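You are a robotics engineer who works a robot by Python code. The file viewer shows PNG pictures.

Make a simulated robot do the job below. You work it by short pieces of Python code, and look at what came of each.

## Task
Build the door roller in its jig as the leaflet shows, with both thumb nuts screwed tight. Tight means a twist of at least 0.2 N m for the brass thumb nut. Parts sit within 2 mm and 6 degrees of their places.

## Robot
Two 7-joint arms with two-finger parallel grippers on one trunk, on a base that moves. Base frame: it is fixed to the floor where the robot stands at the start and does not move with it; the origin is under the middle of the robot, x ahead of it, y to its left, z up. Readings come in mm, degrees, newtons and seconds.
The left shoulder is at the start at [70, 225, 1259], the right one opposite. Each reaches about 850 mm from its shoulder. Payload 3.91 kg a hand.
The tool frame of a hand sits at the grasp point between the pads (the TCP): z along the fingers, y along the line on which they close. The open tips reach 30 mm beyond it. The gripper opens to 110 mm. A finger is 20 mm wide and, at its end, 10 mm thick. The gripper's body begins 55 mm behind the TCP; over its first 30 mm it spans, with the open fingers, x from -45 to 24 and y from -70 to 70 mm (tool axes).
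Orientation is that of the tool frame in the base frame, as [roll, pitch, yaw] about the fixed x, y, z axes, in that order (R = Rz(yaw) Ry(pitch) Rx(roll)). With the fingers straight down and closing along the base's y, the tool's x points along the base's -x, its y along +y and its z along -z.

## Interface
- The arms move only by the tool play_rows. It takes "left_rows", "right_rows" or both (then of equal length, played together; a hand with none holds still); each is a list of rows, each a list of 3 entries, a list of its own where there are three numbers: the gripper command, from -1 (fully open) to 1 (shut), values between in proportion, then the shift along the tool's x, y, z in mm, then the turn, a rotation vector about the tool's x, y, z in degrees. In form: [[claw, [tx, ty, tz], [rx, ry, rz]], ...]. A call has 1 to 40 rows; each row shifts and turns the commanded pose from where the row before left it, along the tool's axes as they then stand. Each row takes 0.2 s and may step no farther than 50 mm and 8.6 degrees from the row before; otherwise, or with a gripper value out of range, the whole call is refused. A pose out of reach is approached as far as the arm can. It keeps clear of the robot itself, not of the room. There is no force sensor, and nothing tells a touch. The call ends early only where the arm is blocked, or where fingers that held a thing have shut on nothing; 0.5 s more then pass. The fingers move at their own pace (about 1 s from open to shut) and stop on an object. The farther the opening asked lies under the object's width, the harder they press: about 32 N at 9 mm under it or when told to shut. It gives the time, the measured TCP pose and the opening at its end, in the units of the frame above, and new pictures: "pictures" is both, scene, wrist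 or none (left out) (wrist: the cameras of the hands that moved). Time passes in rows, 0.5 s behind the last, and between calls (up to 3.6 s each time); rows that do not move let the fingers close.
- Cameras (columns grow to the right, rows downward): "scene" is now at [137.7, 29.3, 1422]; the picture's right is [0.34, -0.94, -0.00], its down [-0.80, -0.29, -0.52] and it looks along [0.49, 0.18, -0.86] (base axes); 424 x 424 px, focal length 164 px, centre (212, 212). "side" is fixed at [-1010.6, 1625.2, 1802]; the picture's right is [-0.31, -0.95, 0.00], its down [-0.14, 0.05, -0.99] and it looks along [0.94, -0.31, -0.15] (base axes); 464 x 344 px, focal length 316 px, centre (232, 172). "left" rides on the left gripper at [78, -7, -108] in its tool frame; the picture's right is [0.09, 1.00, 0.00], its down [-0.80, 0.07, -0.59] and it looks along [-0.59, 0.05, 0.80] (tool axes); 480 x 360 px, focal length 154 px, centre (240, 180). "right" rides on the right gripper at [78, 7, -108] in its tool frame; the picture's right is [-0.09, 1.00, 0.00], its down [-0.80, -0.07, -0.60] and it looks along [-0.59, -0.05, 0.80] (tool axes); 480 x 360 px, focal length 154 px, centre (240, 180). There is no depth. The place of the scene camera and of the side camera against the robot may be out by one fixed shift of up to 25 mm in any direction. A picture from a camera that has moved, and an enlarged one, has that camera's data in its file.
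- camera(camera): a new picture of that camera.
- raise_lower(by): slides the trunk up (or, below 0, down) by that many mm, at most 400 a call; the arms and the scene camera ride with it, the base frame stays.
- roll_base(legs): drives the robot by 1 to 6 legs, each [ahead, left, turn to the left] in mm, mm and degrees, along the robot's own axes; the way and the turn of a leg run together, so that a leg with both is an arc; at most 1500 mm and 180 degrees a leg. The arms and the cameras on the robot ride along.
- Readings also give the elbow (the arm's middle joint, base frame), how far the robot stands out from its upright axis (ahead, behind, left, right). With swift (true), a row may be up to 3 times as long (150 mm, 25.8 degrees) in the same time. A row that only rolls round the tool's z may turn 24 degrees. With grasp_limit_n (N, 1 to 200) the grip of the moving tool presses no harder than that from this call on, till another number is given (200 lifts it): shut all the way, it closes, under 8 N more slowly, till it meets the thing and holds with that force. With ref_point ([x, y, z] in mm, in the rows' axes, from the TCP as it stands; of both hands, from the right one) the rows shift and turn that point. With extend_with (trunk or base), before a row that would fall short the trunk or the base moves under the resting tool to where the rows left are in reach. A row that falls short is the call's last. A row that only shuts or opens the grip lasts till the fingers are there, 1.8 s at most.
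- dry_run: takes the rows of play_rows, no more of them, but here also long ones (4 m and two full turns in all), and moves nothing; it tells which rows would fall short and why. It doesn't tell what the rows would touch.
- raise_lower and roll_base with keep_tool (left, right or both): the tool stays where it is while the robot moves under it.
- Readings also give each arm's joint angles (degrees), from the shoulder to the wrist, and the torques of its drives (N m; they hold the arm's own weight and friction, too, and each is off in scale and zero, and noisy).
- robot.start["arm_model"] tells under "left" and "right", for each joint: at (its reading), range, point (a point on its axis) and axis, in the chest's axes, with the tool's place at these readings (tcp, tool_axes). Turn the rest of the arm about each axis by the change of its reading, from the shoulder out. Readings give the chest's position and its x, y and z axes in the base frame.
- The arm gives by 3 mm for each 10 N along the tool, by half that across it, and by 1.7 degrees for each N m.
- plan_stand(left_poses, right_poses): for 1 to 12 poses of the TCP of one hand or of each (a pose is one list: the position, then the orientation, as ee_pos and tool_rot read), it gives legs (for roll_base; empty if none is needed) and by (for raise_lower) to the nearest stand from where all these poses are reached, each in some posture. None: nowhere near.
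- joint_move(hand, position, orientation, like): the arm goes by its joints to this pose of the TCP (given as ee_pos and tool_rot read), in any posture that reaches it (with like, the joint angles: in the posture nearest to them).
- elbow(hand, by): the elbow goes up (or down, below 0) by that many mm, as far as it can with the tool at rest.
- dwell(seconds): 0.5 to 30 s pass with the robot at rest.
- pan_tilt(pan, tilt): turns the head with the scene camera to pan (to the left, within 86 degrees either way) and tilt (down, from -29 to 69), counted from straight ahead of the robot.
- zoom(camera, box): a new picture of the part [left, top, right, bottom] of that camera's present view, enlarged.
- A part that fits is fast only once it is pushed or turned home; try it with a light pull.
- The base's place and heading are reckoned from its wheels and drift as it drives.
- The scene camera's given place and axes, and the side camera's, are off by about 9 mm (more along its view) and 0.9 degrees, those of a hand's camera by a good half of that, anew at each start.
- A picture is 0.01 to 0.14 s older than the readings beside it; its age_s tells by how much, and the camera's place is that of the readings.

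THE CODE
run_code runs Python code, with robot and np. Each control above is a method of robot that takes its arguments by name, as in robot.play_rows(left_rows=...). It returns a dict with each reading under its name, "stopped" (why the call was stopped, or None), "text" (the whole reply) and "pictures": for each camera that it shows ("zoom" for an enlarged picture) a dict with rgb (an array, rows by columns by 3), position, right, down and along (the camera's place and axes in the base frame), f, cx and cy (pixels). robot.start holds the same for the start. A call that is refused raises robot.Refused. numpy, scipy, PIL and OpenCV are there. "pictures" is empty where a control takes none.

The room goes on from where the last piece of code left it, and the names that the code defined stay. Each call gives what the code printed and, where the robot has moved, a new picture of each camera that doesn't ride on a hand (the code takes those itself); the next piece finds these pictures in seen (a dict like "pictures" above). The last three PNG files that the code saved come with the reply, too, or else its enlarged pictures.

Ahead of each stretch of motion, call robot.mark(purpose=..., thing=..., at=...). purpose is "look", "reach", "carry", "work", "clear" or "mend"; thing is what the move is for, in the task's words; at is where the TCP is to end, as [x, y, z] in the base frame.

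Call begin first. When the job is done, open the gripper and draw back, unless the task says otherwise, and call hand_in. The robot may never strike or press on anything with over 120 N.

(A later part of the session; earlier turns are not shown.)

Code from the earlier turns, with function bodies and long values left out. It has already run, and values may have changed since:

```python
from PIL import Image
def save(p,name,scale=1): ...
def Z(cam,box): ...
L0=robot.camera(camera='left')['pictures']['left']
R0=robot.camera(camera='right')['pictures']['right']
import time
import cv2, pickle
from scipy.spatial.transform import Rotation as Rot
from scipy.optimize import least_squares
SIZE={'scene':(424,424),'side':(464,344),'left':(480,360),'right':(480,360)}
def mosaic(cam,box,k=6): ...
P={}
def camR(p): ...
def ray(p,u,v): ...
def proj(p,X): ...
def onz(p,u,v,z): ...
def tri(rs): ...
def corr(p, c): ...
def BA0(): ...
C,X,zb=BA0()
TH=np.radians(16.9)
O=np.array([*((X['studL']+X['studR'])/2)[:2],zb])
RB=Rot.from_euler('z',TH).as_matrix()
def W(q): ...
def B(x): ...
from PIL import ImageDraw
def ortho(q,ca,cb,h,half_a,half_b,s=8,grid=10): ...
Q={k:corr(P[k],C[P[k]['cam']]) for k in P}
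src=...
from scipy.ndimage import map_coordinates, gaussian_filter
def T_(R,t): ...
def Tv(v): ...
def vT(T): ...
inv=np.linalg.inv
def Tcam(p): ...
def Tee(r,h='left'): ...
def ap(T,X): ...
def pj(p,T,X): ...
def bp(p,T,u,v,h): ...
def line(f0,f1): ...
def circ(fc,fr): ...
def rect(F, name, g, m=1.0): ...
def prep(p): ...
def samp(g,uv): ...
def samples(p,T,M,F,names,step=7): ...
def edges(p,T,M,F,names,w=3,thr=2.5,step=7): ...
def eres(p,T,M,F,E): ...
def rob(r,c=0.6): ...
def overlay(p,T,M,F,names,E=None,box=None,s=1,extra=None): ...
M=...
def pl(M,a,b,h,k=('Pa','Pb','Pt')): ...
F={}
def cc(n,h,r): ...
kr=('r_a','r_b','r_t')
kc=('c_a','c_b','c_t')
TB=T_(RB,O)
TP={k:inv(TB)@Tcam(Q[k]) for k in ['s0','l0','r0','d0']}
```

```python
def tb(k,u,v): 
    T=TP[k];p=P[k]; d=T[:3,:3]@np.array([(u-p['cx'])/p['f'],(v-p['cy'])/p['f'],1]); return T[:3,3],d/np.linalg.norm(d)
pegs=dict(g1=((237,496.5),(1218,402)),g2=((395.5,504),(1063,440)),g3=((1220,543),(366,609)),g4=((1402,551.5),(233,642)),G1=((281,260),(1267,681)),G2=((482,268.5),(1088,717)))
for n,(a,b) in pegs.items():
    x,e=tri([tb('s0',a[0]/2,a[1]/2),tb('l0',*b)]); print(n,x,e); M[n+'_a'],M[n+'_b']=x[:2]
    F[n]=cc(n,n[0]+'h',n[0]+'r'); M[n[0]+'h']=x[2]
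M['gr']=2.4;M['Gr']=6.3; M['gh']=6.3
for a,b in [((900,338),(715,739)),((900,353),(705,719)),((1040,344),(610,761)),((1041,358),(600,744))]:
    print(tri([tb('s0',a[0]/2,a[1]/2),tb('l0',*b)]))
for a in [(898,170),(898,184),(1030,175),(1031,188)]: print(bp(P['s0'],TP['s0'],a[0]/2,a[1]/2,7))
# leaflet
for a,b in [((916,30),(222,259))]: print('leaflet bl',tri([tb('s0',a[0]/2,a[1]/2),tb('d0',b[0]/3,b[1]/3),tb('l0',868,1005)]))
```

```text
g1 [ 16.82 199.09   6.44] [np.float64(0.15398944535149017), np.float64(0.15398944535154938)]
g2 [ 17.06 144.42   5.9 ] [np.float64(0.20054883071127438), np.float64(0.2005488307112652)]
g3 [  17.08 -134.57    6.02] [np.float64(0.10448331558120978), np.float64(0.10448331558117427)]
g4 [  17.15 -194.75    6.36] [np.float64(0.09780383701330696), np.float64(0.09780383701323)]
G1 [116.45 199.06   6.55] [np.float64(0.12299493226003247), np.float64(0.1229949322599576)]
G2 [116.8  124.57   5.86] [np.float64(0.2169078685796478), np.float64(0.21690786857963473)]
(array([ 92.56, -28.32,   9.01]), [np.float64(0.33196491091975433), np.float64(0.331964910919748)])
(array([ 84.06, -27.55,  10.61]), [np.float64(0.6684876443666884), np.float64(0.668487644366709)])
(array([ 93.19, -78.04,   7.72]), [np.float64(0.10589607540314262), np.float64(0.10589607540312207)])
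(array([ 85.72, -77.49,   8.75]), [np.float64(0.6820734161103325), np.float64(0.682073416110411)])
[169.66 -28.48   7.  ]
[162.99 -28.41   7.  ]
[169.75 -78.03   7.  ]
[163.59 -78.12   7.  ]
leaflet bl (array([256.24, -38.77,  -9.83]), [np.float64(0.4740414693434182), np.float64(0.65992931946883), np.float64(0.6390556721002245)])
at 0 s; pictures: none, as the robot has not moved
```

```python
M.update(gh=6.2,Gh=6.2,bar_h=8,b1a0=86,b1a1=93,b2a0=162.5,b2a1=169,bb_0=-78,bb_1=-28.3,pa0=-12.6,pa1=27.4,c_a=72.5)
rect(F,'bar1',lambda M:(M['b1a0'],M['b1a1'],M['bb_0'],M['bb_1'],M['bar_h']))
rect(F,'bar2',lambda M:(M['b2a0'],M['b2a1'],M['bb_0'],M['bb_1'],M['bar_h']))
USE={k:list(F) for k in ['s0','l0','r0','d0']}
src2=r'''
def mapfit(keys,fixed=('Pa','Pb','ss'),w=2.5,iters=2,free=None,sigM=1.0):
    global M
    names=free or [n for n in M if n not in fixed]
    for it in range(iters):
        E={k:edges(P[k],TP[k],M,F,USE[k],w if P[k]['cam'] in('left','right') else min(w,1.5),step=10 if P[k]['cam'] in('left','right') else 6) for k in keys}
        m0=np.array([M[n] for n in names]); x=np.zeros(len(names)+6*len(keys)); nm=len(names)
        def fk(x,i):
            MM=dict(M);MM.update(zip(names,m0+x[:nm])); k=keys[i]
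            return eres(P[k],TP[k]@Tv(x[nm+6*i:nm+6*i+6]),MM,F,E[k])
        J=[];r0=[]
        for i,k in enumerate(keys):
            r=fk(x,i); Jk=np.zeros((len(r),len(x)))
            for j in list(range(nm))+list(range(nm+6*i,nm+6*i+6)):
                d=x.copy();d[j]=1e-3; Jk[:,j]=(fk(d,i)-r)/1e-3
            J.append(Jk);r0.append(r)
        J=np.vstack(J);r0=np.concatenate(r0); pr=np.r_[np.full(nm,1/sigM**2),np.tile([.01,.01,.01,1,1,1],len(keys))]
        for _ in range(10):
            r=r0+J@x; wt=1/(1+(r/.5)**2)/.5**2
            x=-np.linalg.solve((J*wt[:,None]).T@J+np.diag(pr),(J*wt[:,None]).T@r0)
        M.update(zip(names,map(float,m0+x[:nm])))
        for i,k in enumerate(keys): TP[k]=TP[k]@Tv(x[nm+6*i:nm+6*i+6])
    print({k:(len(e),round(float(np.median(np.abs(e))),2)) for k in keys for e in [eres(P[k],TP[k],M,F,E[k])]})
'''
open('lib2.py','w').write(src2); exec(src2)
t0=time.time(); mapfit(['s0','l0','r0','d0'],iters=4,sigM=.5); print(time.time()-t0)
print({k:round(v,2) for k,v in M.items()})
for k in TP: print(k,vT(inv(inv(TB)@Tcam(Q[k]))@TP[k]))
overlay(P['r0'],TP['r0'],M,F,list(F),box=(440,0,960,720),s=2).save('a.png')
overlay(P['d0'],TP['d0'],M,F,list(F),s=3).save('b.png')
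```

```text
{'s0': (901, 0.19), 'l0': (924, 0.12), 'r0': (314, 0.11), 'd0': (648, 0.14)}
1.7539947032928467
{'ba0': -67.59, 'ba1': 201.23, 'bb0': -248.91, 'bb1': 248.95, 'la0': -61.84, 'la1': -45.8, 'lb0': 129.68, 'lb1': 239.49, 'lh': 0.67, 'jh': 5.04, 'jfa0': 28.0, 'jfa1': 37.53, 'jna0': -23.31, 'jna1': -13.0, 'jb0': -46.21, 'jb1': 46.3, 'ja0': -5.01, 'ja1': 19.34, 'jl0': 64.7, 'jl1': 76.3, 'jr0': -76.27, 'jr1': -64.7, 'Pa': 0, 'Pb': 0, 'Pt': 0.02, 'ph': 3.3, 'pa0': -13.15, 'pa1': 27.08, 'pbw': 63.91, 'ss': 41.9, 'sh': 39.13, 'sr': 2.96, 'pinh': 16.92, 'pinr': 1.91, 'pinNa': -0.97, 'pinFa': 16.0, 'bushh': 17.99, 'bushro': 7.96, 'bushri': 4.36, 'flh': 3.47, 'flr': 12.42, 'bushL_a': -33.87, 'bushL_b': 200.22, 'bushR_a': 51.07, 'bushR_b': -173.56, 'whh': 13.93, 'whri': 8.51, 'whro': 21.66, 'whh2': 14.4, 'whF_a': 102.87, 'whF_b': 16.71, 'whN_a': -14.83, 'whN_b': -122.19, 'wh': 12.12, 'wro': 13.47, 'wri': 4.47, 'w1_a': 116.76, 'w1_b': -134.67, 'w2_a': 116.79, 'w2_b': -194.37, 'nh': 13.6, 'nri': 3.92, 'n1_a': 163.03, 'n1_b': 65.93, 'n2_a': 169.52, 'n2_b': 0.31, 'rh': 20.58, 'r_a': 160.7, 'r_b': 129.47, 'r_t': 96.32, 'rs': 16.93, 'rs2': 47.84, 'rr': 3.1, 'rR': 5.13, 'rw': 13.04, 're': -9.04, 'ch': 3.53, 'c_a': 71.94, 'c_b': 148.57, 'c_t': 162.3, 'cr': 4.34, 'bar_h': 8.02, 'b1a0': 85.01, 'b1a1': 92.82, 'bb_0': -77.86, 'bb_1': -28.1, 'b2a0': 161.03, 'b2a1': 168.71, 'g1_a': 17.17, 'g1_b': 199.5, 'gh': 5.93, 'g2_a': 17.13, 'g2_b': 144.44, 'g3_a': 16.41, 'g3_b': -134.63, 'g4_a': 16.42, 'g4_b': -194.33, 'G1_a': 116.52, 'G1_b': 199.44, 'Gh': 6.88, 'G2_a': 116.41, 'G2_b': 124.76, 'gr': 2.4, 'Gr': 6.99}
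s0 [ 1.21 -1.43 -0.32 -0.13 -0.13  0.07]
l0 [-0.46  1.2   0.25  0.22  0.05  0.14]
r0 [ 3.17  0.45 -3.33 -0.21 -0.32 -0.36]
d0 [-1.2  -0.85  4.18 -0.05  0.06 -0.01]
at 0 s; pictures: a.png, b.png
```

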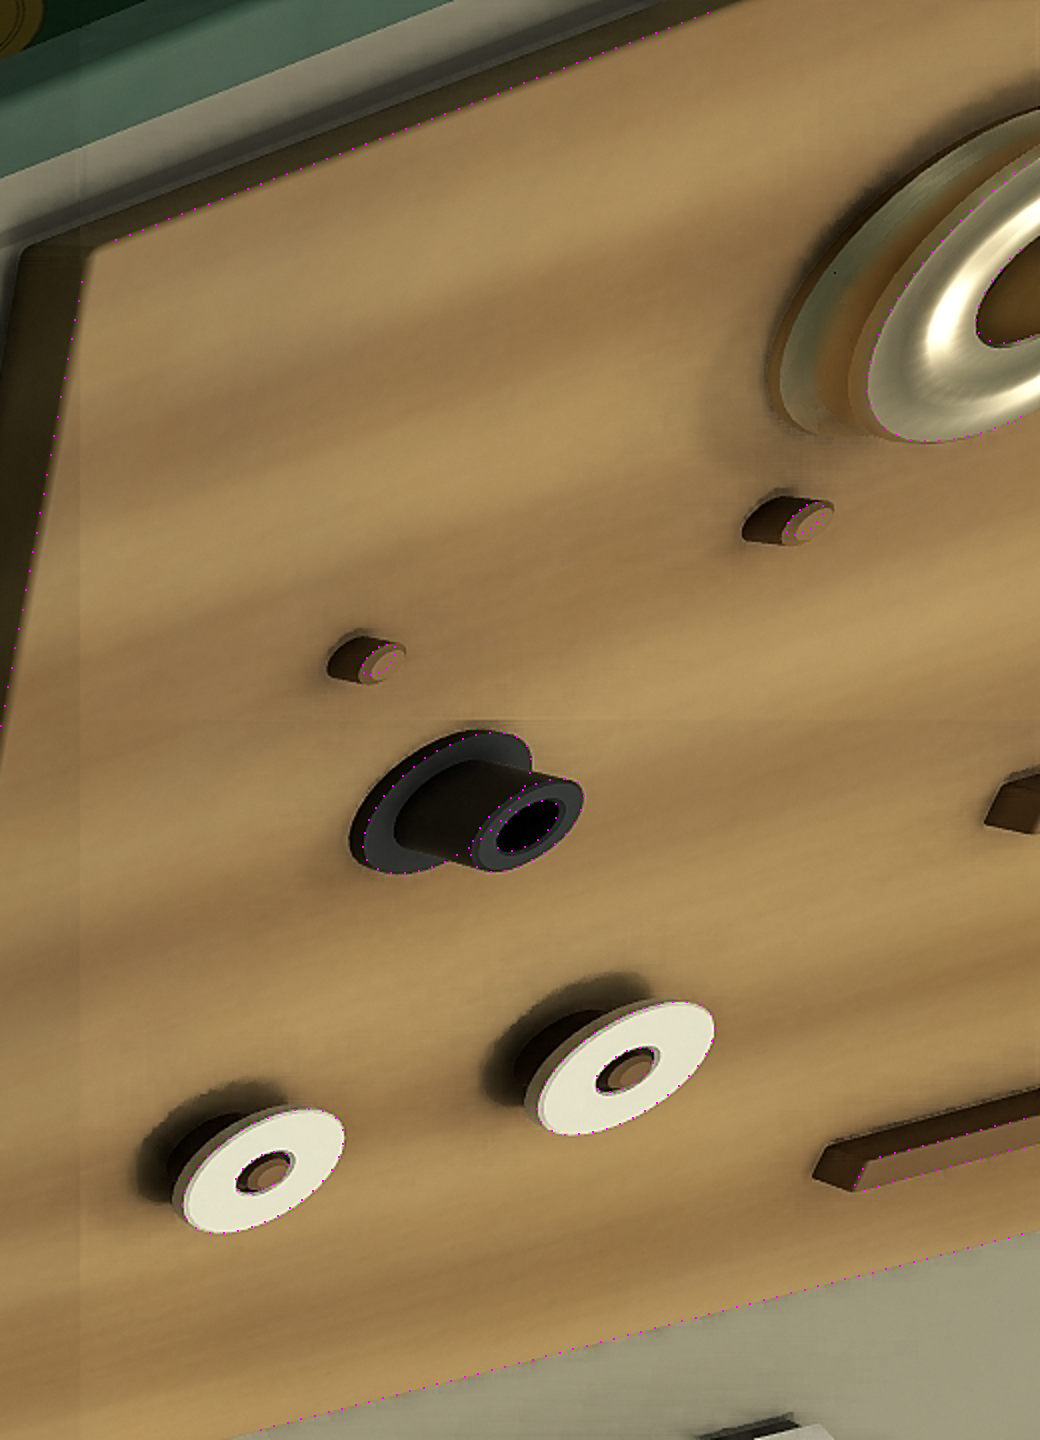

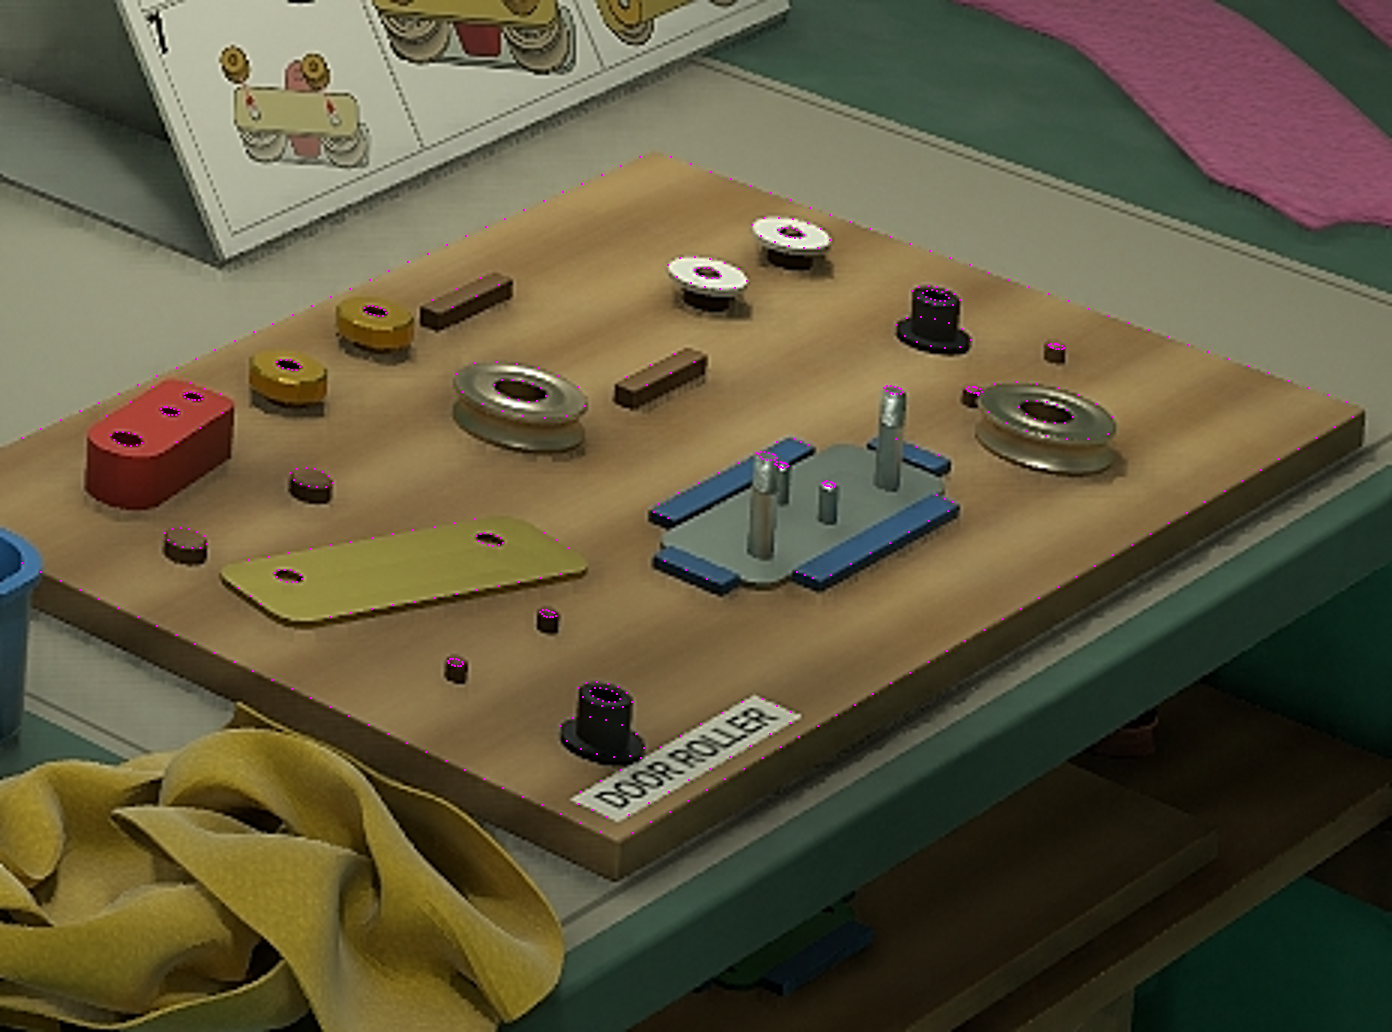

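```python
def crops(items,half=15,s=10,cols=4):
    n=len(items); rows=(n+cols-1)//cols; sz=2*half*s
    out=Image.new('RGB',(cols*(sz+4),rows*(sz+4)))
    for i,(k,u,v) in enumerate(items):
        u0,v0=int(round(u))-half,int(round(v))-half
        a=np.asarray(Image.fromarray(P[k]['rgb']).crop((u0,v0,u0+2*half,v0+2*half))).astype(float)
        a=(255*(a/max(a.max(),1))**.6).astype(np.uint8)
        im=Image.fromarray(a).resize((sz,sz),Image.BICUBIC); d=ImageDraw.Draw(im)
        x,y=(u-u0)*s,(v-v0)*s; d.line([(x-8,y),(x+8,y)],fill=(255,0,255)); d.line([(x,y-8),(x,y+8)],fill=(255,0,255)); d.text((2,2),'%s %.1f %.1f'%(k,u,v),fill=(255,255,0))
        out.paste(im,((i%cols)*(sz+4),(i//cols)*(sz+4)))
    return out
it=[('lf',365,108),('lf',382,214),('lf',1080,166),('lf',1045,265),('sf',356/2.5,786/2.5),('sf',403/2.5,722/2.5),('sf',847/2.5,925/2.5),('sf',290/2.5,481/2.5),('sf',555/2.5,549/2.5),('sf',668/2.5,578/2.5),('lf',1131,613),('lf',363,568),('lf',29,549)]
crops(it,half=18,s=8,cols=5).save('a.png')
```

```text
at 0 s; pictures: a.png
```

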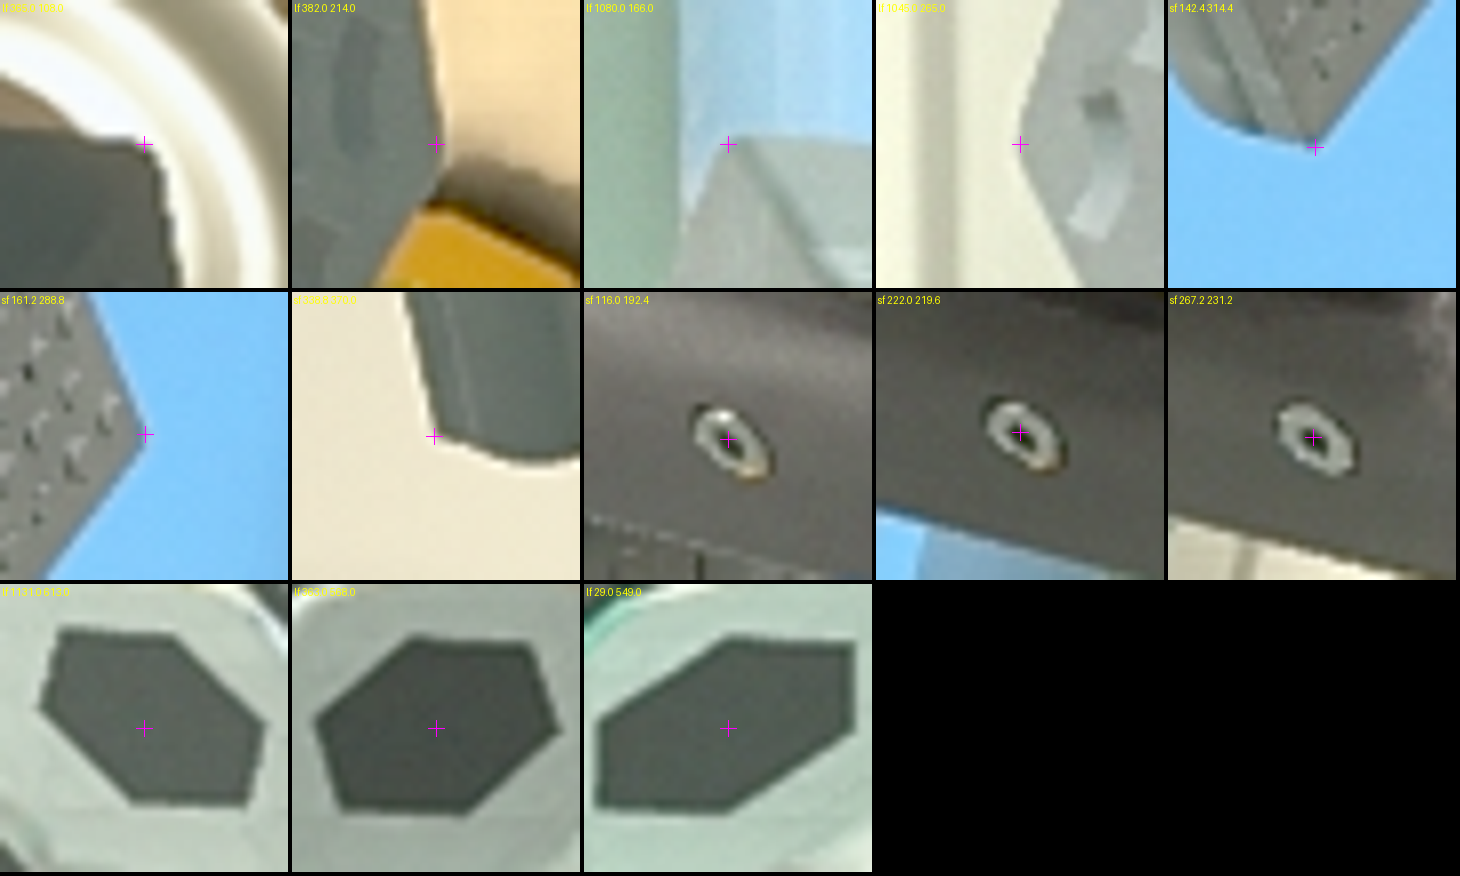

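```python
TP['lf']=TP['l0'];TP['sf']=TP['s0'];TP['df']=TP['d0']
FO=[('lf','mp',(366.2,107.8)),('lf','mm',(383.3,215.5)),('lf','pp',(1079.3,165.3)),('lf','pm',(1044.3,265.5)),('sf','pp',(142.4,314.6)),('sf','pm',(161.3,289.3)),('sf','mp',(339.2,370.3)),
('sf','s1',(116.5,192.7)),('sf','s2',(222.4,219.9)),('sf','s3',(267.4,231.5)),('lf','s1',(1132,611.7)),('lf','s2',(363,567.7)),('lf','s3',(28.7,548.5)),
('df','s0',(497/3,437/3)),('df','s1',(547/3,428/3)),('df','s2',(674/3,414/3)),('df','s3',(724/3,406/3))]
def tpts(x):
    hw,sx,sz,y1,y2,oy=x
    return dict(mp=(hw,-oy,30),mm=(-hw,-oy,30),pp=(hw,oy,30),pm=(-hw,oy,30),s0=(sx,y2,sz),s1=(sx,y1,sz),s2=(sx,-y1,sz),s3=(sx,-y2,sz))
T0=inv(TB)@Tee(robot.start)
def f(x):
    T=T0@Tv(x[:6]); tp=tpts(x[6:12]); r=[]
    TT=dict(lf=TP['lf'],sf=TP['sf']@Tv(np.r_[x[12:15],0,0,0]),df=TP['df']@Tv(np.r_[x[15:18],0,0,0]))
    for k,n,uv in FO: r+=list((pj(P[k],TT[k],ap(T,tp[n]))-uv)/(.7 if k=='lf' else .4))
    return np.r_[r,x[3:5]/.15,(x[11]-55)/.2,x[12:18]/.7]
s=least_squares(f,np.r_[np.zeros(6),9.5,22,-64,30,50,55,np.zeros(6)]); print(s.x,s.fun,np.sqrt(np.diag(inv(s.jac.T@s.jac))),sep='\n')
Ttool0=T0@Tv(s.x[:6]); HE={'left':inv(Ttool0)@TP['l0']}; TPT=s.x[6:12].copy()
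print(HE['left']); print(inv(Tee(robot.start))@Tcam(P['l0']))
print(vT(inv(inv(Tee(robot.start))@Tcam(P['l0']))@HE['left']))
TB1=Tee(robot.start)@inv(Ttool0); print(vT(TB1),vT(TB))
```

```text
[ -1.02  -1.69  -5.37  -0.03  -0.01   0.13   9.56  23.35 -63.44  25.02  45.58  55.44  -0.08  -0.37   0.69   0.16   0.62  -0.2 ]
[ 0.77 -0.03 -0.62  0.06  0.18 -0.22 -0.3  -0.4   0.06 -0.27  0.7  -0.16 -0.93 -0.69  0.19  0.44  0.    0.26 -0.03  0.1   0.03  0.18 -0.14  0.02  0.04  0.07
 -0.52 -0.23  1.12  1.46 -0.55 -0.87  0.07  0.12 -0.23 -0.06  2.21 -0.11 -0.53  0.99  0.23  0.88 -0.28]
[0.19 0.03 0.29 0.03 0.15 0.05 0.06 0.3  0.26 0.08 0.14 0.12 0.24 0.2  0.57 0.34 0.23 0.63]
[[   0.09   -0.8    -0.59   73.5 ]
 [   1.      0.07    0.05   -6.44]
 [   0.     -0.59    0.81 -100.74]
 [   0.      0.      0.      1.  ]]
[[   0.09   -0.8    -0.59   78.  ]
 [   1.      0.07    0.05   -7.3 ]
 [  -0.     -0.59    0.8  -109.2 ]
 [   0.      0.      0.      1.  ]]
[ 0.45 -1.36  9.51  0.27 -0.33  0.  ]
[429.95  83.05 832.65  -0.03   0.01  17.03] [430.57  81.5  837.9    0.     0.    16.9 ]
at 0 s; pictures: none, as the robot has not moved
```

```python
P['rf']=mosaic('right',[120,130,360,250]); save(P['rf'],'a.png')
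TB=TB1.copy()
RD=np.diag([-1.,1,-1])
def Ttool(a,b,tip,psi=0):
    # tool pose in the board frame; tip = height of the fingertips over the board, psi = turn from 'camera toward the robot'
    return T_(Rot.from_euler('z',psi,degrees=True).as_matrix()@RD,[a,b,tip+30])
def psi_of(T): return np.degrees(np.arctan2(-T[1,0],-T[0,0]))
def rows_of(Ts,gs):
    out=[]
    for A,B_,g in zip(Ts[:-1],Ts[1:],gs):
        v=vT(inv(A)@B_); out.append([float(g),[float(q) for q in v[:3]],[float(q) for q in v[3:]]])
    return out
def G(w): return float(np.clip(1-w/55,-1,1))
last=robot.start
for h,seq in dict(left=[(-34,200,40,-10),(-34,200,6,-10),(0,42,50,-20),(0,42,10,-20),(103,17,2,-20),(157,163,5,-84),(33,0,10,-180),(65,151,1,-198),(7,0,25,-360+360-360+180),(163,66,5,-20)],
                  right=[(51,-174,40,0),(51,-174,6,0),(0,-42,50,0),(0,-42,10,0),(-15,-122,2,0),(117,-135,8,0),(0,42,22,0),(117,-194,8,0)]).items():
    Ts=[inv(TB)@Tee(last,h)]+[Ttool(*q) for q in seq]
    print(h,Ts[0][:3,3],psi_of(Ts[0]))
    print(robot.dry_run(**{h+'_rows':rows_of(Ts,[-1]*len(seq))})['text'])
```

```text
left [ 48.1  188.05 263.16] -17.02963713425195
left hand would fall short: row 3, 4, 5, 6, 7, 8, 9, 10 (row 3: joint 1, 2 at its end (1 is at the shoulder); short by 53.0 mm and 3.0 degrees; another posture of the arm reaches the last pose; with extend_with the robot looks for a place from which the rows are in reach)
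right [-110.8  -563.25  256.81] -17.029576621409596
right hand would fall short: row 1, 2, 3, 4, 5, 6, 7, 8 (row 1: joint 1, 2 at its end (1 is at the shoulder); short by 151.0 mm and 5.0 degrees; another posture of the arm reaches the last pose; with extend_with the robot looks for a place from which the rows are in reach)
at 0 s; pictures: scene, side, a.png
```

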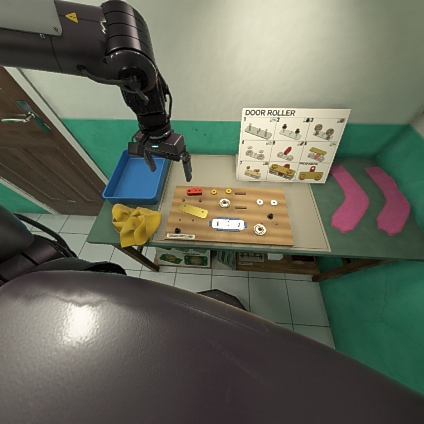

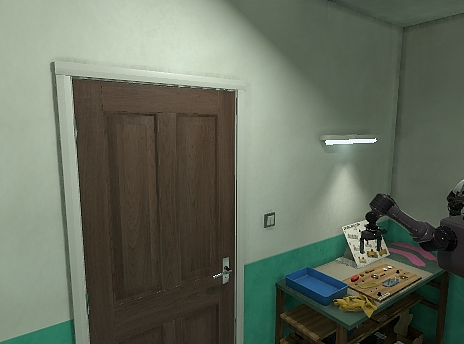

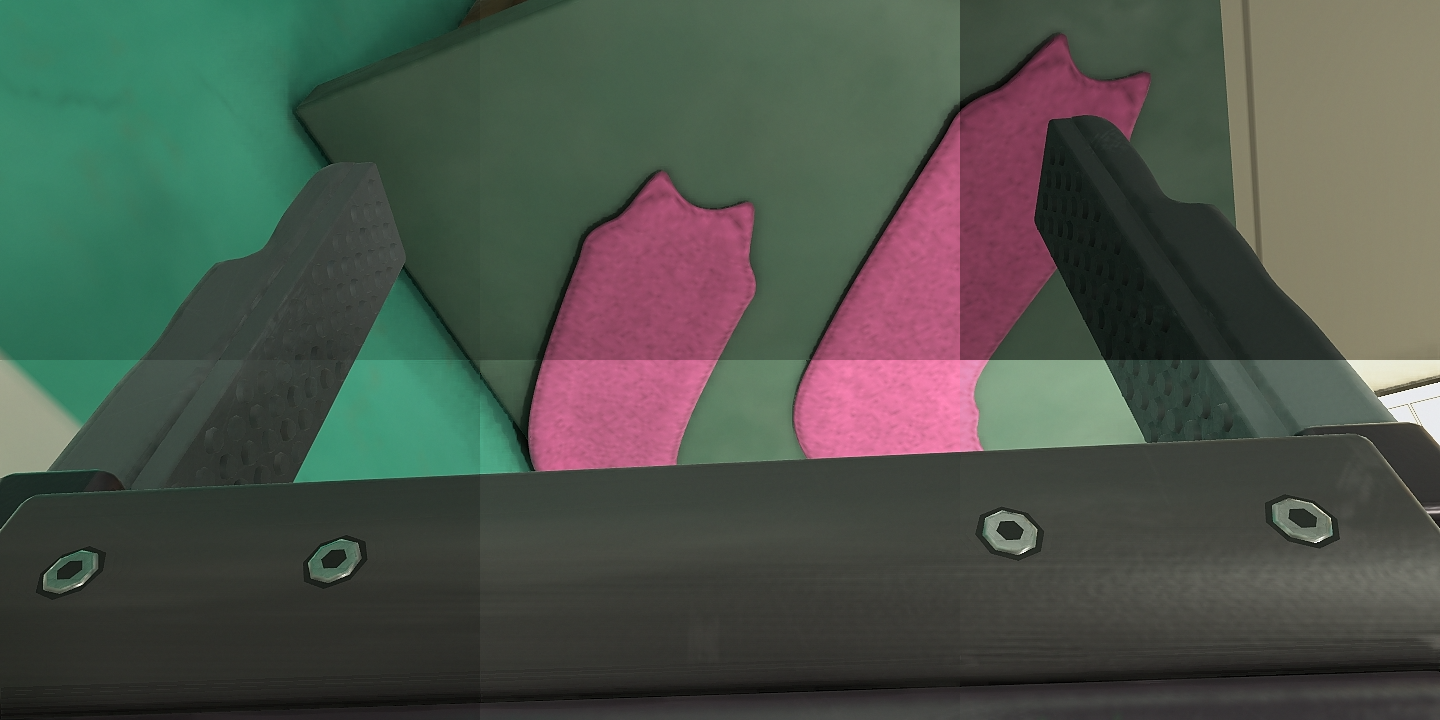

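```python
# right hand-eye by PnP on the gripper's own points
RO=dict(mp=(375.5,163.5),mm=(405.7,262),pp=(1048,120.5),pm=(1034.5,221.5),s3=(70.5,571),s2=(334,560),s1=(1010,531),s0=(1302.5,519))
Hn=inv(Tee(robot.start,'right'))@Tcam(P['r0']); tp=tpts(TPT)
s=least_squares(lambda x:np.concatenate([pj(P['rf'],Hn@Tv(x),tp[n])-uv for n,uv in RO.items()]),np.zeros(6)); print(s.x,s.fun)
HE['right']=Hn@Tv(s.x); print(HE['right'])
print('TB by right',vT(Tee(robot.start,'right')@HE['right']@inv(TP['r0'])),vT(TB))
AM=robot.start['arm_model']
def fk(h,q,all=False):
    m=AM[h]; T=np.eye(4); pts=[];ax=[]
    for i in range(7):
        a=np.array(m['axis'][i]);a=a/np.linalg.norm(a);p=np.array(m['point'][i]); pts.append(ap(T,p)); ax.append(T[:3,:3]@a)
        th=np.radians(q[i]-m['at'][i]); K=np.array([[0,-a[2],a[1]],[a[2],0,-a[0]],[-a[1],a[0],0]]); R=np.eye(3)+np.sin(th)*K+(1-np.cos(th))*K@K
        T=T@T_(R,p-R@p)
    Tt=T@T_(np.array(m['tool_axes']).T,m['tcp'])
    return (Tt,np.array(pts),np.array(ax)) if all else Tt
def Tchest(r): return T_(np.array(r['chest axes']).T,r['chest position'])
print((Tchest(last)@fk('left',last['left_joint angles'])),Tee(last))
def ik(h,Tt,q0,it=60,center=True):
    q=np.array(q0,float); rg=np.array(AM[h]['range'])
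    for k in range(it):
        T,p,a=fk(h,q,True); e=np.r_[(Tt[:3,3]-T[:3,3])/300,Rot.from_matrix(Tt[:3,:3]@T[:3,:3].T).as_rotvec()]
        J=np.vstack([np.cross(a,T[:3,3]-p).T/300,a.T]); Ji=J.T@inv(J@J.T+1e-4*np.eye(6))
        n=np.linalg.norm(e); dq=Ji@(e*min(1,.3/max(n,1e-9)))
        if center and k<it-5:
            g=np.exp(np.clip(-(q-rg[:,0])/10,-20,3))-np.exp(np.clip(-(rg[:,1]-q)/10,-20,3)); g[6]=0; g=g/(np.abs(g).max()+1e-3)
            dq+=(np.eye(7)-Ji@J)@g*.1
        q+=np.degrees(dq)
    return q,n*300,np.minimum(q-rg[:,0],rg[:,1]-q)[:6].min()
KP=dict(bushL=(-34,200,6),studL=(0,42,10),studR=(0,-42,10),studRhi=(0,-42,80),whF=(103,17,2),red=(157,163,5),cov=(65,151,1),n2=(170,0,5),whN=(-15,-122,2),bushR=(51,-174,6),w2=(117,-194,8))
for dz in (0,-100,-200):
    Tc=Tchest(last).copy(); Tc[2,3]+=dz
    for h in('left','right'):
        print(dz,h)
        for n,k in KP.items():
            q,e,m=ik(h,inv(Tc)@TB@Ttool(*k,0),AM[h]['at']); 
            if e<1: print('   ',n,q.round(0),round(m), 'elbow',ap(Tc,fk(h,q,True)[1][3]).round(0))
```

```text
[ 3.1  -0.73 -0.2   0.35  0.06 -0.88] [-0.48  0.99  0.59 -2.23  0.94  0.35 -0.34  0.93 -0.24  0.62  0.15  0.19 -0.01 -0.09 -0.21 -0.75]
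[[  -0.07   -0.81   -0.59   77.62]
 [   1.     -0.06   -0.05    8.35]
 [   0.01   -0.59    0.81 -107.9 ]
 [   0.      0.      0.      1.  ]]
TB by right [430.03  81.78 835.35   0.21   0.33  17.07] [429.95  83.05 832.65  -0.03   0.01  17.03]
[[  -1.      0.      0.    418.65]
 [   0.      1.     -0.    277.88]
 [  -0.     -0.     -1.   1100.02]
 [   0.      0.      0.      1.  ]] [[  -1.     0.     0.   420.9]
 [   0.     1.     0.   277.1]
 [   0.     0.    -1.  1095.7]
 [   0.     0.     0.     1. ]]
0 left
    bushL [-60. 135.  21. 125. -40.  -6. 171.] 6 elbow [ 266.  434. 1352.]
    studL [-74. 157.  45. 108. -49.   3. 187.] -10 elbow [ 345.  330. 1322.]
    studR [-82. 168.  56.  95. -57.   5. 189.] -21 elbow [ 366.  273. 1290.]
    studRhi [-75. 164.  62. 100. -64.  10. 190.] -17 elbow [ 356.  290. 1327.]
    whF [-80. 163.  46.  82. -50.  15. 174.] -16 elbow [ 360.  299. 1298.]
    red [-72. 150.  29.  84. -40.  20. 162.] -6 elbow [ 328.  365. 1326.]
    cov [-68. 146.  30. 104. -41.   8. 170.] -2 elbow [ 312.  386. 1340.]
    n2 [-85. 170.  46.  61. -53.  24. 164.] -23 elbow [ 369.  260. 1274.]
    whN [-88. 180.  61.  80. -62.   7. 189.] -33 elbow [ 371.  205. 1259.]
    bushR [-87. 195.  50.  54. -57.  25. 182.] -48 elbow [ 357.  133. 1260.]
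    w2 [-89. 207.  15.  35. -25.  53. 204.] -60 elbow [ 336.   84. 1245.]
0 right
    bushL [-85. 228.  45.  50. -51.  32. 181.] -81 elbow [ 262.    7. 1263.]
    studL [-87. 196.  61.  72. -62.  12. 163.] -49 elbow [ 355. -128. 1264.]
    studR [-88. 181.  63.  82. -63.   6. 156.] -34 elbow [ 371. -204. 1263.]
    studRhi [-82. 177.  70.  87. -71.  10. 157.] -30 elbow [ 369. -220. 1297.]
    whF [-87. 210.  34.  43. -45.  40. 162.] -63 elbow [ 326.  -67. 1255.]
    cov [-89. 230.  12.  35. -19.  54. 197.] -83 elbow [ 261.    7. 1242.]
    whN [-83. 169.  56.  91. -57.   6. 153.] -22 elbow [ 368. -265. 1283.]
    bushR [-84. 170.  54.  75. -57.  14. 141.] -23 elbow [ 369. -260. 1278.]
    w2 [-87. 181.  46.  52. -55.  28. 133.] -34 elbow [ 371. -207. 1262.]
-100 left
    bushL [-40. 125.  25. 134. -57.   5. 172.] 10 elbow [ 201.  465. 1285.]
    studL [-63. 151.  54. 115. -60.  12. 188.] -4 elbow [ 316.  358. 1270.]
    studR [-72. 163.  64. 102. -67.  13. 190.] -16 elbow [ 351.  296. 1242.]
    studRhi [-65. 161.  69. 103. -72.  20. 190.] -14 elbow [ 336.  304. 1278.]
    whF [-70. 158.  54.  89. -62.  19. 173.] -11 elbow [ 341.  324. 1245.]
    red [-61. 144.  37.  90. -55.  23. 157.] 3 elbow [ 296.  392. 1268.]
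    cov [-55. 138.  36. 111. -55.  14. 169.] 9 elbow [ 269.  416. 1280.]
    n2 [-75. 166.  55.  67. -66.  25. 161.] -19 elbow [ 359.  284. 1223.]
    whN [-79. 176.  71.  87. -72.  12. 190.] -29 elbow [ 367.  226. 1208.]
    bushR [-78. 190.  62.  60. -69.  25. 179.] -43 elbow [ 359.  156. 1211.]
    w2 [-76. 203.  32.  42. -47.  53. 187.] -56 elbow [ 338.   97. 1208.]
-100 right
    bushL [-70. 222.  63.  58. -61.  34. 178.] -75 elbow [ 272.  -11. 1224.]
    studL [-77. 191.  71.  79. -71.  17. 164.] -44 elbow [ 355. -147. 1219.]
    studR [-78. 177.  72.  89. -73.  12. 158.] -30 elbow [ 366. -224. 1215.]
    studRhi [-69. 176.  74.  90. -76.  21. 159.] -29 elbow [ 353. -228. 1262.]
    whF [-76. 204.  51.  50. -61.  38. 152.] -57 elbow [ 333.  -88. 1211.]
    cov [-72. 225.  38.  42. -44.  53. 177.] -78 elbow [ 269.   -4. 1206.]
    n2 [-80. 214.  15.  32. -22.  65. 179.] -67 elbow [ 317.  -54. 1184.]
    whN [-74. 164.  64.  99. -67.  13. 155.] -17 elbow [ 355. -288. 1234.]
    bushR [-75. 166.  61.  82. -67.  18. 140.] -19 elbow [ 358. -282. 1228.]
    w2 [-78. 176.  57.  58. -68.  27. 129.] -29 elbow [ 367. -230. 1213.]
-200 left
    bushL [-18. 127.  24. 137. -64.  24. 174.] 7 elbow [ 145.  460. 1232.]
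    studL [-51. 148.  60. 117. -69.  25. 188.] -1 elbow [ 282.  370. 1216.]
    studR [-61. 161.  70. 103. -74.  24. 190.] -14 elbow [ 327.  305. 1194.]
    studRhi [-52. 162.  71. 101. -78.  34. 187.] -15 elbow [ 303.  302. 1234.]
    whF [-61. 156.  60.  90. -73.  26. 170.] -9 elbow [ 320.  332. 1188.]
    red [-50. 143.  41.  91. -67.  31. 153.] 4 elbow [ 269.  396. 1206.]
    cov [-41. 137.  40. 113. -65.  26. 168.] 10 elbow [ 232.  422. 1220.]
    n2 [-66. 165.  58.  67. -76.  31. 157.] -18 elbow [ 344.  285. 1170.]
    whN [-67. 175.  75.  89. -77.  23. 191.] -28 elbow [ 349.  231. 1173.]
    bushR [-66. 190.  63.  62. -74.  36. 178.] -43 elbow [ 341.  157. 1173.]
    w2 [-64. 203.  34.  45. -49.  62. 186.] -56 elbow [ 322.   99. 1166.]
-200 right
    bushL [-50. 219.  67.  63. -56.  49. 184.] -72 elbow [ 245.  -24. 1198.]
    studL [-62. 190.  73.  81. -72.  30. 165.] -43 elbow [ 331. -152. 1192.]
    studR [-65. 176.  75.  91. -76.  25. 159.] -29 elbow [ 345. -228. 1183.]
    studRhi [-54. 177.  74.  89. -77.  36. 157.] -30 elbow [ 317. -224. 1232.]
    whF [-62. 203.  52.  53. -63.  49. 153.] -56 elbow [ 315.  -91. 1174.]
    cov [-56. 222.  45.  47. -44.  62. 179.] -75 elbow [ 256.  -14. 1168.]
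    n2 [-67. 212.  22.  36. -29.  72. 173.] -65 elbow [ 307.  -58. 1140.]
    whN [-63. 162.  70. 100. -74.  23. 155.] -15 elbow [ 333. -298. 1187.]
    bushR [-65. 165.  66.  82. -76.  26. 138.] -18 elbow [ 340. -286. 1177.]
    w2 [-67. 176.  57.  59. -76.  36. 126.] -29 elbow [ 351. -227. 1168.]
at 0 s; pictures: none, as the robot has not moved
```

```python
def selfmotion(h,Tt,q0,n=120,step=4):
    q,e,m=ik(h,Tt,q0,40,False); out={}
    if e>1: return []
    rg=np.array(AM[h]['range']); res=[]
    for sg in (1,-1):
        qq=q.copy(); prev=None; L=[]
        for k in range(n):
            T,p,a=fk(h,qq,True); J=np.vstack([np.cross(a,T[:3,3]-p).T/300,a.T]); v=np.linalg.svd(J)[2][-1]
            if prev is None: v=v*sg*np.sign(v[1])
            elif v@prev<0: v=-v
            prev=v; qq,e,m=ik(h,Tt,qq+v*step,3,False); L.append((qq.copy(),m,p[3]))
        res=L[::-1]+res if sg==-1 else res+L
    return res
Tc=Tchest(last)
for h,n in (('left','studL'),('right','studR')):
    sm=selfmotion(h,inv(Tc)@TB@Ttool(*KP[n],0),AM[h]['at'])
    for q,m,el in sm[::6]: print(h,n,q.round(0),round(m),ap(Tc,el).round(0))
```

```text
left studL [ -99.  246.  283.  104. -290.   -9.  250.] -206 [ 204.  -43. 1230.]
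left studL [-113.  247.  265.  103. -284.  -12.  252.] -200 [ 195.  -43. 1203.]
left studL [-127.  245.  247.  102. -278.  -17.  254.] -194 [ 186.  -40. 1175.]
left studL [-140.  242.  229.  101. -272.  -22.  257.] -188 [ 178.  -31. 1143.]
left studL [-151.  236.  212.   99. -264.  -29.  258.] -180 [ 170.  -12. 1104.]
left studL [-158.  226.  197.   97. -253.  -39.  259.] -169 [ 167.   20. 1062.]
left studL [-160.  215.  185.   93. -240.  -49.  257.] -156 [ 174.   62. 1029.]
left studL [-159.  205.  176.   90. -225.  -58.  250.] -141 [ 189.  105. 1011.]
left studL [-156.  197.  171.   86. -208.  -65.  238.] -124 [ 206.  139. 1005.]
left studL [-154.  191.  167.   84. -191.  -68.  223.] -107 [ 219.  168. 1004.]
left studL [-152.  186.  165.   84. -174.  -68.  208.] -90 [ 226.  195. 1004.]
left studL [-152.  180.  161.   85. -157.  -66.  192.] -86 [ 231.  226. 1005.]
left studL [-150.  172.  155.   88. -140.  -61.  180.] -84 [ 235.  264. 1011.]
left studL [-147.  163.  146.   92. -125.  -52.  171.] -81 [ 245.  307. 1029.]
left studL [-140.  155.  134.   96. -111.  -42.  168.] -74 [ 262.  344. 1061.]
left studL [-131.  149.  119.   98. -100.  -33.  168.] -65 [ 281.  370. 1101.]
left studL [-119.  145.  103.  101.  -90.  -24.  170.] -53 [ 300.  383. 1146.]
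left studL [-107.  144.   87.  103.  -81.  -16.  172.] -41 [ 316.  385. 1193.]
left studL [-95. 146.  72. 104. -71.  -9. 176.] -29 [ 331.  375. 1241.]
left studL [-83. 151.  57. 106. -60.  -2. 181.] -17 [ 341.  353. 1290.]
left studL [-71. 160.  41. 108. -45.   5. 189.] -13 [ 346.  324. 1329.]
left studL [-64. 170.  29. 109. -31.   9. 196.] -23 [ 346.  278. 1369.]
left studL [-59. 181.  19. 110. -16.  12. 205.] -34 [ 338.  222. 1397.]
left studL [-55. 193.   9. 111.  -0.  13. 213.] -46 [ 324.  162. 1409.]
left studL [-54. 206.  -0. 110.  16.  12. 222.] -59 [ 305.  102. 1403.]
left studL [-56. 219. -11. 109.  31.   9. 230.] -72 [ 282.   49. 1380.]
left studL [-61. 230. -24. 108.  44.   5. 237.] -83 [ 259.    7. 1346.]
left studL [-71. 238. -40. 107.  55.   0. 243.] -91 [ 238.  -20. 1307.]
left studL [-83. 244. -57. 106.  63.  -4. 247.] -97 [ 222.  -35. 1272.]
left studL [-97. 246. -74. 105.  70.  -8. 250.] -99 [ 210.  -41. 1243.]
left studL [-111.  247.  -92.  104.   75.  -12.  252.] -100 [ 200.  -43. 1216.]
left studL [-125.  246. -110.  102.   81.  -16.  254.] -99 [ 191.  -42. 1189.]
left studL [-139.  243. -128.  101.   87.  -21.  256.] -96 [ 182.  -36. 1159.]
left studL [-150.  237. -145.   99.   95.  -28.  258.] -90 [ 173.  -23. 1124.]
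left studL [-157.  228. -160.   97.  105.  -37.  259.] -91 [ 168.    2. 1082.]
left studL [-160.  217. -173.   94.  118.  -47.  257.] -94 [ 169.   41. 1044.]
left studL [-160.  206. -182.   90.  133.  -57.  251.] -94 [ 181.   85. 1017.]
left studL [-157.  198. -189.   87.  149.  -64.  240.] -91 [ 198.  123. 1007.]
left studL [-154.  192. -192.   84.  166.  -68.  226.] -88 [ 213.  154. 1004.]
left studL [-153.  187. -195.   83.  183.  -68.  210.] -99 [ 223.  181. 1004.]
right studR [-131.  251.  238.   77. -281.  -10.  251.] -197 [ 162.   53. 1189.]
right studR [-143.  248.  220.   75. -276.  -17.  254.] -192 [ 158.   46. 1162.]
right studR [-152.  241.  202.   73. -269.  -26.  257.] -185 [ 157.   32. 1130.]
right studR [-156.  233.  186.   70. -262.  -39.  260.] -178 [ 163.    9. 1096.]
right studR [-156.  224.  172.   66. -253.  -53.  261.] -169 [ 179.  -20. 1069.]
right studR [-152.  216.  161.   61. -241.  -67.  258.] -157 [ 203.  -47. 1056.]
right studR [-147.  211.  154.   54. -227.  -79.  249.] -143 [ 229.  -64. 1061.]
right studR [-141.  209.  152.   46. -212.  -86.  235.] -128 [ 249.  -70. 1074.]
right studR [-137.  209.  153.   39. -197.  -90.  219.] -113 [ 264.  -74. 1086.]
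right studR [-134.  208.  156.   36. -182.  -92.  201.] -98 [ 273.  -80. 1091.]
right studR [-134.  206.  158.   38. -167.  -91.  183.] -83 [ 275.  -90. 1085.]
right studR [-136.  203.  157.   44. -152.  -88.  167.] -70 [ 274. -106. 1073.]
right studR [-138.  198.  153.   51. -137.  -81.  152.] -72 [ 274. -127. 1061.]
right studR [-137.  192.  144.   59. -123.  -71.  142.] -71 [ 281. -156. 1057.]
right studR [-133.  186.  132.   64. -111.  -58.  137.] -67 [ 299. -186. 1068.]
right studR [-126.  180.  119.   69. -102.  -44.  137.] -60 [ 322. -210. 1094.]
right studR [-118.  177.  104.   72.  -93.  -30.  139.] -52 [ 343. -224. 1131.]
right studR [-108.  176.   90.   75.  -84.  -17.  143.] -42 [ 359. -227. 1175.]
right studR [-98. 177.  76.  79. -75.  -5. 149.] -32 [ 369. -220. 1222.]
right studR [-88. 180.  63.  82. -64.   6. 156.] -33 [ 370. -202. 1269.]
right studR [-78. 187.  49.  85. -49.  16. 166.] -40 [ 365. -180. 1304.]
right studR [-70. 194.  38.  87. -34.  22. 176.] -47 [ 350. -148. 1339.]
right studR [-64. 202.  29.  89. -18.  25. 186.] -55 [ 329. -112. 1363.]
right studR [-59. 210.  19.  89.  -2.  27. 197.] -63 [ 304.  -74. 1374.]
right studR [-56. 220.   9.  89.  14.  26. 208.] -73 [ 276.  -36. 1372.]
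right studR [-56. 229.  -2.  88.  29.  23. 219.] -82 [ 249.   -3. 1356.]
right studR [-60. 238. -16.  86.  43.  18. 228.] -91 [ 224.   24. 1330.]
right studR [-67. 245. -32.  84.  54.  13. 235.] -98 [ 204.   41. 1301.]
right studR [-78. 250. -50.  82.  61.   8. 240.] -103 [ 190.   51. 1274.]
right studR [-92. 252. -68.  81.  67.   3. 244.] -105 [ 180.   55. 1252.]
right studR [-105.  253.  -86.   80.   71.   -1.  247.] -106 [ 173.   56. 1233.]
right studR [-119.  253. -105.   78.   75.   -5.  249.] -106 [ 168.   56. 1215.]
right studR [-132.  251. -123.   77.   80.  -11.  252.] -104 [ 163.   54. 1194.]
right studR [-144.  247. -142.   75.   85.  -18.  255.] -100 [ 159.   48. 1170.]
right studR [-153.  241. -159.   73.   91.  -27.  258.] -94 [ 157.   36. 1139.]
right studR [-156.  232. -175.   70.   99.  -40.  260.] -90 [ 161.   16. 1104.]
right studR [-156.  223. -189.   66.  108.  -54.  261.] -90 [ 174.  -12. 1074.]
right studR [-152.  216. -200.   60.  120.  -68.  258.] -86 [ 196.  -41. 1058.]
right studR [-146.  211. -207.   53.  134.  -79.  248.] -80 [ 222.  -61. 1059.]
right studR [-141.  209. -208.   45.  149.  -87.  234.] -75 [ 244.  -69. 1070.]
at 0 s; pictures: none, as the robot has not moved
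```

```python
t0=time.time()
def best(h,Tt,q0):
    sm=selfmotion(h,Tt,q0,n=14,step=5)
    if not sm: return None,-99
    q,m,el=max(sm,key=lambda s:s[1]); return q,m
xs=np.arange(150,651,50); ys=np.arange(150,751,50); MAPS={}
for z in (-390,-310,-230):
    A=np.zeros((len(xs),len(ys)))
    for i,x in enumerate(xs):
        for j,y in enumerate(ys):
            A[i,j]=best('left',T_(RD,[x,y,z]),AM['left']['at'])[1]
    MAPS[z]=A; print(z,'cols y',ys); 
    for x,row in zip(xs,A): print(x,row.round().astype(int))
print(time.time()-t0)
R0['cam']='right'
print('table corner',bp(R0,TP['r0'],171,148,-14),'wall on table',bp(R0,TP['r0'],208,203,-14),'floor/wall',bp(R0,TP['r0'],170,0,-833),bp(R0,TP['r0'],212,108,-833))
print('base edge',[ap(TB,bp(L0,TP['l0'],u,v,-633)) for u,v in [(170,35),(195,33),(140,15),(228,20)]])
```

```text
-390 cols y [150 200 250 300 350 400 450 500 550 600 650 700 750]
150 [-19  -8  -5  -1   0  -1  -2   0  -1  -4   2  38  44]
200 [-12  -3   0   2   4   2   1   2   5  36  39  42  46]
250 [-9  0  6  9 13 17 24 31 39 40 41 44 19]
300 [-7  0  7 14 19 24 29 36 40 40 41 21  1]
350 [-7  0  5 11 16 21 27 31 17 16 14 11 15]
400 [ -7  -2   3   7  11  14  15  16  14  10   2  -9 -32]
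450 [ -9  -5  -1   3   6   7   8   7   4  -1  -9 -23 -99]
500 [-12  -9  -5  -2   1   1   1  -1  -5 -11 -22 -99 -99]
550 [-16 -12  -9  -7  -5  -5  -6  -9 -14 -24 -99 -99 -99]
600 [-22 -18 -16 -13 -12 -12 -15 -20 -32 -99 -99 -99 -99]
650 [-35 -29 -24 -21 -20 -23 -32 -99 -99 -99 -99 -99 -99]
-310 cols y [150 200 250 300 350 400 450 500 550 600 650 700 750]
150 [-15 -19 -18 -15 -10 -16 -39 -54 -53 -41 -24  -7  35]
200 [ -9 -12 -11  -8  -7  -9 -21 -22 -14  -7  29  33  37]
250 [-1 -3 -3  0 -5 -5 -6 -7 29 30 33 35 38]
300 [ 3  5  6  8 11 17 23 30 31 32 34 35 27]
350 [   2   10   14   17   20   24   30   32   32   32    2   -5 -149]
400 [ 0  6 12 17 23 28 28 30 30 29 22 11 -4]
450 [ -3   3   8  11  16  19  21  21  20  16   9  -2 -33]
500 [ -6  -1   2   6   9  11  12  12  10   5  -3 -21 -99]
550 [-11  -6  -3   1   2   4   4   3   0  -7 -22 -99 -99]
600 [-17 -13  -9  -6  -5  -4  -4  -6 -12 -99 -99 -99 -99]
650 [-32 -25 -20 -17 -15 -13 -14 -24 -99 -99 -99 -99 -99]
-230 cols y [150 200 250 300 350 400 450 500 550 600 650 700 750]
150 [-25 -30 -32 -26 -37 -59 -78 -91 -91 -74 -53 -40 -16]
200 [-16 -20 -20 -17 -36 -59 -75 -71 -52 -35 -28  24  28]
250 [ -7  -9  -9 -13 -23 -47 -45 -30 -28  22  23  27  29]
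300 [  3   1   1   3 -13 -17 -18  23  23  25  26  28  30]
350 [  8  11  11  12  16  21  24  24  24  25 -15   4  23]
400 [ 6 13 17 19 22 22 23 23 24 24 25 22 12]
450 [ 2  8 13 17 18 20 21 22 23 22 19 12 -6]
500 [ -2   3   8  11  15  17  18  18  16  13   9  -3 -99]
550 [ -8  -2   1   5   7   9  10   8   6   4  -6 -99 -99]
600 [-15 -10  -6  -3  -1   0  -1  -2  -3 -12 -99 -99 -99]
650 [-31 -25 -20 -17 -15 -14 -12  -9 -99 -99 -99 -99 -99]
27.377812385559082
table corner [ -90.28 -766.22  -14.  ] wall on table [ 124.88 -771.59  -14.  ] floor/wall [-580.85 -777.18 -833.  ] [ -38.65 -814.17 -833.  ]
base edge [array([253.2 , -75.47, 199.78]), array([236.04,  43.53, 199.71]), array([ 197.4 , -198.14,  199.86]), array([179.51, 197.06, 199.62])]
at 0 s; pictures: none, as the robot has not moved
```

```python
from scipy.interpolate import RegularGridInterpolator
for z in (-350,-270,-190,-150):
    MAPS[z]=np.array([[best('left',T_(RD,[x,y,z]),AM['left']['at'])[1] for y in ys] for x in xs])
zs=sorted(MAPS); V=np.clip(np.stack([MAPS[z] for z in zs],-1),-30,50)
V[4,8:,:]=np.maximum(V[4,8:,:],np.minimum(V[3,8:,:],V[5,8:,:]))
itp=RegularGridInterpolator((xs,ys,zs),V,bounds_error=False,fill_value=-30)
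pts=np.array([(a,b,t+30+d) for (a,b,t) in [(-34,200,6),(0,42,10),(0,42,25),(0,-42,10),(0,-42,25),(103,17,2),(157,163,5),(65,151,1),(170,0,5),(163,66,5),(-15,-122,2),(51,-174,6),(117,-194,8)] for d in (0,45)],float)
PW=ap(TB,pts); out=[]
for h,sg in(('left',1),('right',-1)):
    res=[]
    for hd in range(-60,91,5):
        R=Rot.from_euler('z',hd,degrees=True).as_matrix()
        for x in range(-300,201,20):
            for y in range(-400,501,20):
                cb=ap(inv(TB),[x,y,0])
                if cb[0]>-420: continue
                oth=ap(inv(TB),np.array([[489,-560,0],[193,-560,0]])@R.T+[x,y,0])
                if oth[:,1].min()<-680: continue
                for dz in (-60,-80,-100,-120,-140):
                    q=(PW-[x,y,1259.4+dz])@R-[5,0,0]; q[:,1]*=sg
                    res.append((itp(q).min(),x,y,hd,dz,cb[0],cb[1]))
    res.sort(reverse=True); print(h); print(np.array(res[:8]).round())
    for hd in range(-60,91,10):
        rr=[r for r in res if r[3]==hd]
        if rr and rr[0][0]>0: print('  ',np.array(rr[0]).round())
```

```text
left
[[ -10. -160.  -40.  -35.  -80. -600.   56.]
 [ -12. -220.  -40.  -40. -140. -657.   73.]
 [ -12. -160.  -40.  -35.  -60. -600.   56.]
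 [ -12. -160.  -20.  -35.  -80. -594.   75.]
 [ -13.  -80.  280.  -60.  -60. -430.  338.]
 [ -13. -180.  -40.  -35. -100. -619.   61.]
 [ -13.  -60.  240.  -55.  -60. -422.  294.]
 [ -13. -180.    0.  -40.  -80. -607.  100.]]
right
[[  12. -140.  320.   35. -140. -475.  394.]
 [  11. -120.  360.   30. -140. -444.  426.]
 [  11. -160.  220.   45. -140. -524.  304.]
 [  11. -140.  280.   40. -100. -487.  356.]
 [  10. -140.  260.   40. -120. -493.  337.]
 [  10. -160.  220.   45. -120. -524.  304.]
 [  10. -140.  280.   40. -120. -487.  356.]
 [  10. -140.  300.   35. -140. -481.  375.]]
   [   1. -100.  360.   20. -140. -425.  420.]
   [  11. -120.  360.   30. -140. -444.  426.]
   [  11. -140.  280.   40. -100. -487.  356.]
   [   8. -180.  160.   50. -140. -560.  253.]
   [   3. -160.   40.   60.  -80. -576.  132.]
at 0 s; pictures: none, as the robot has not moved
```

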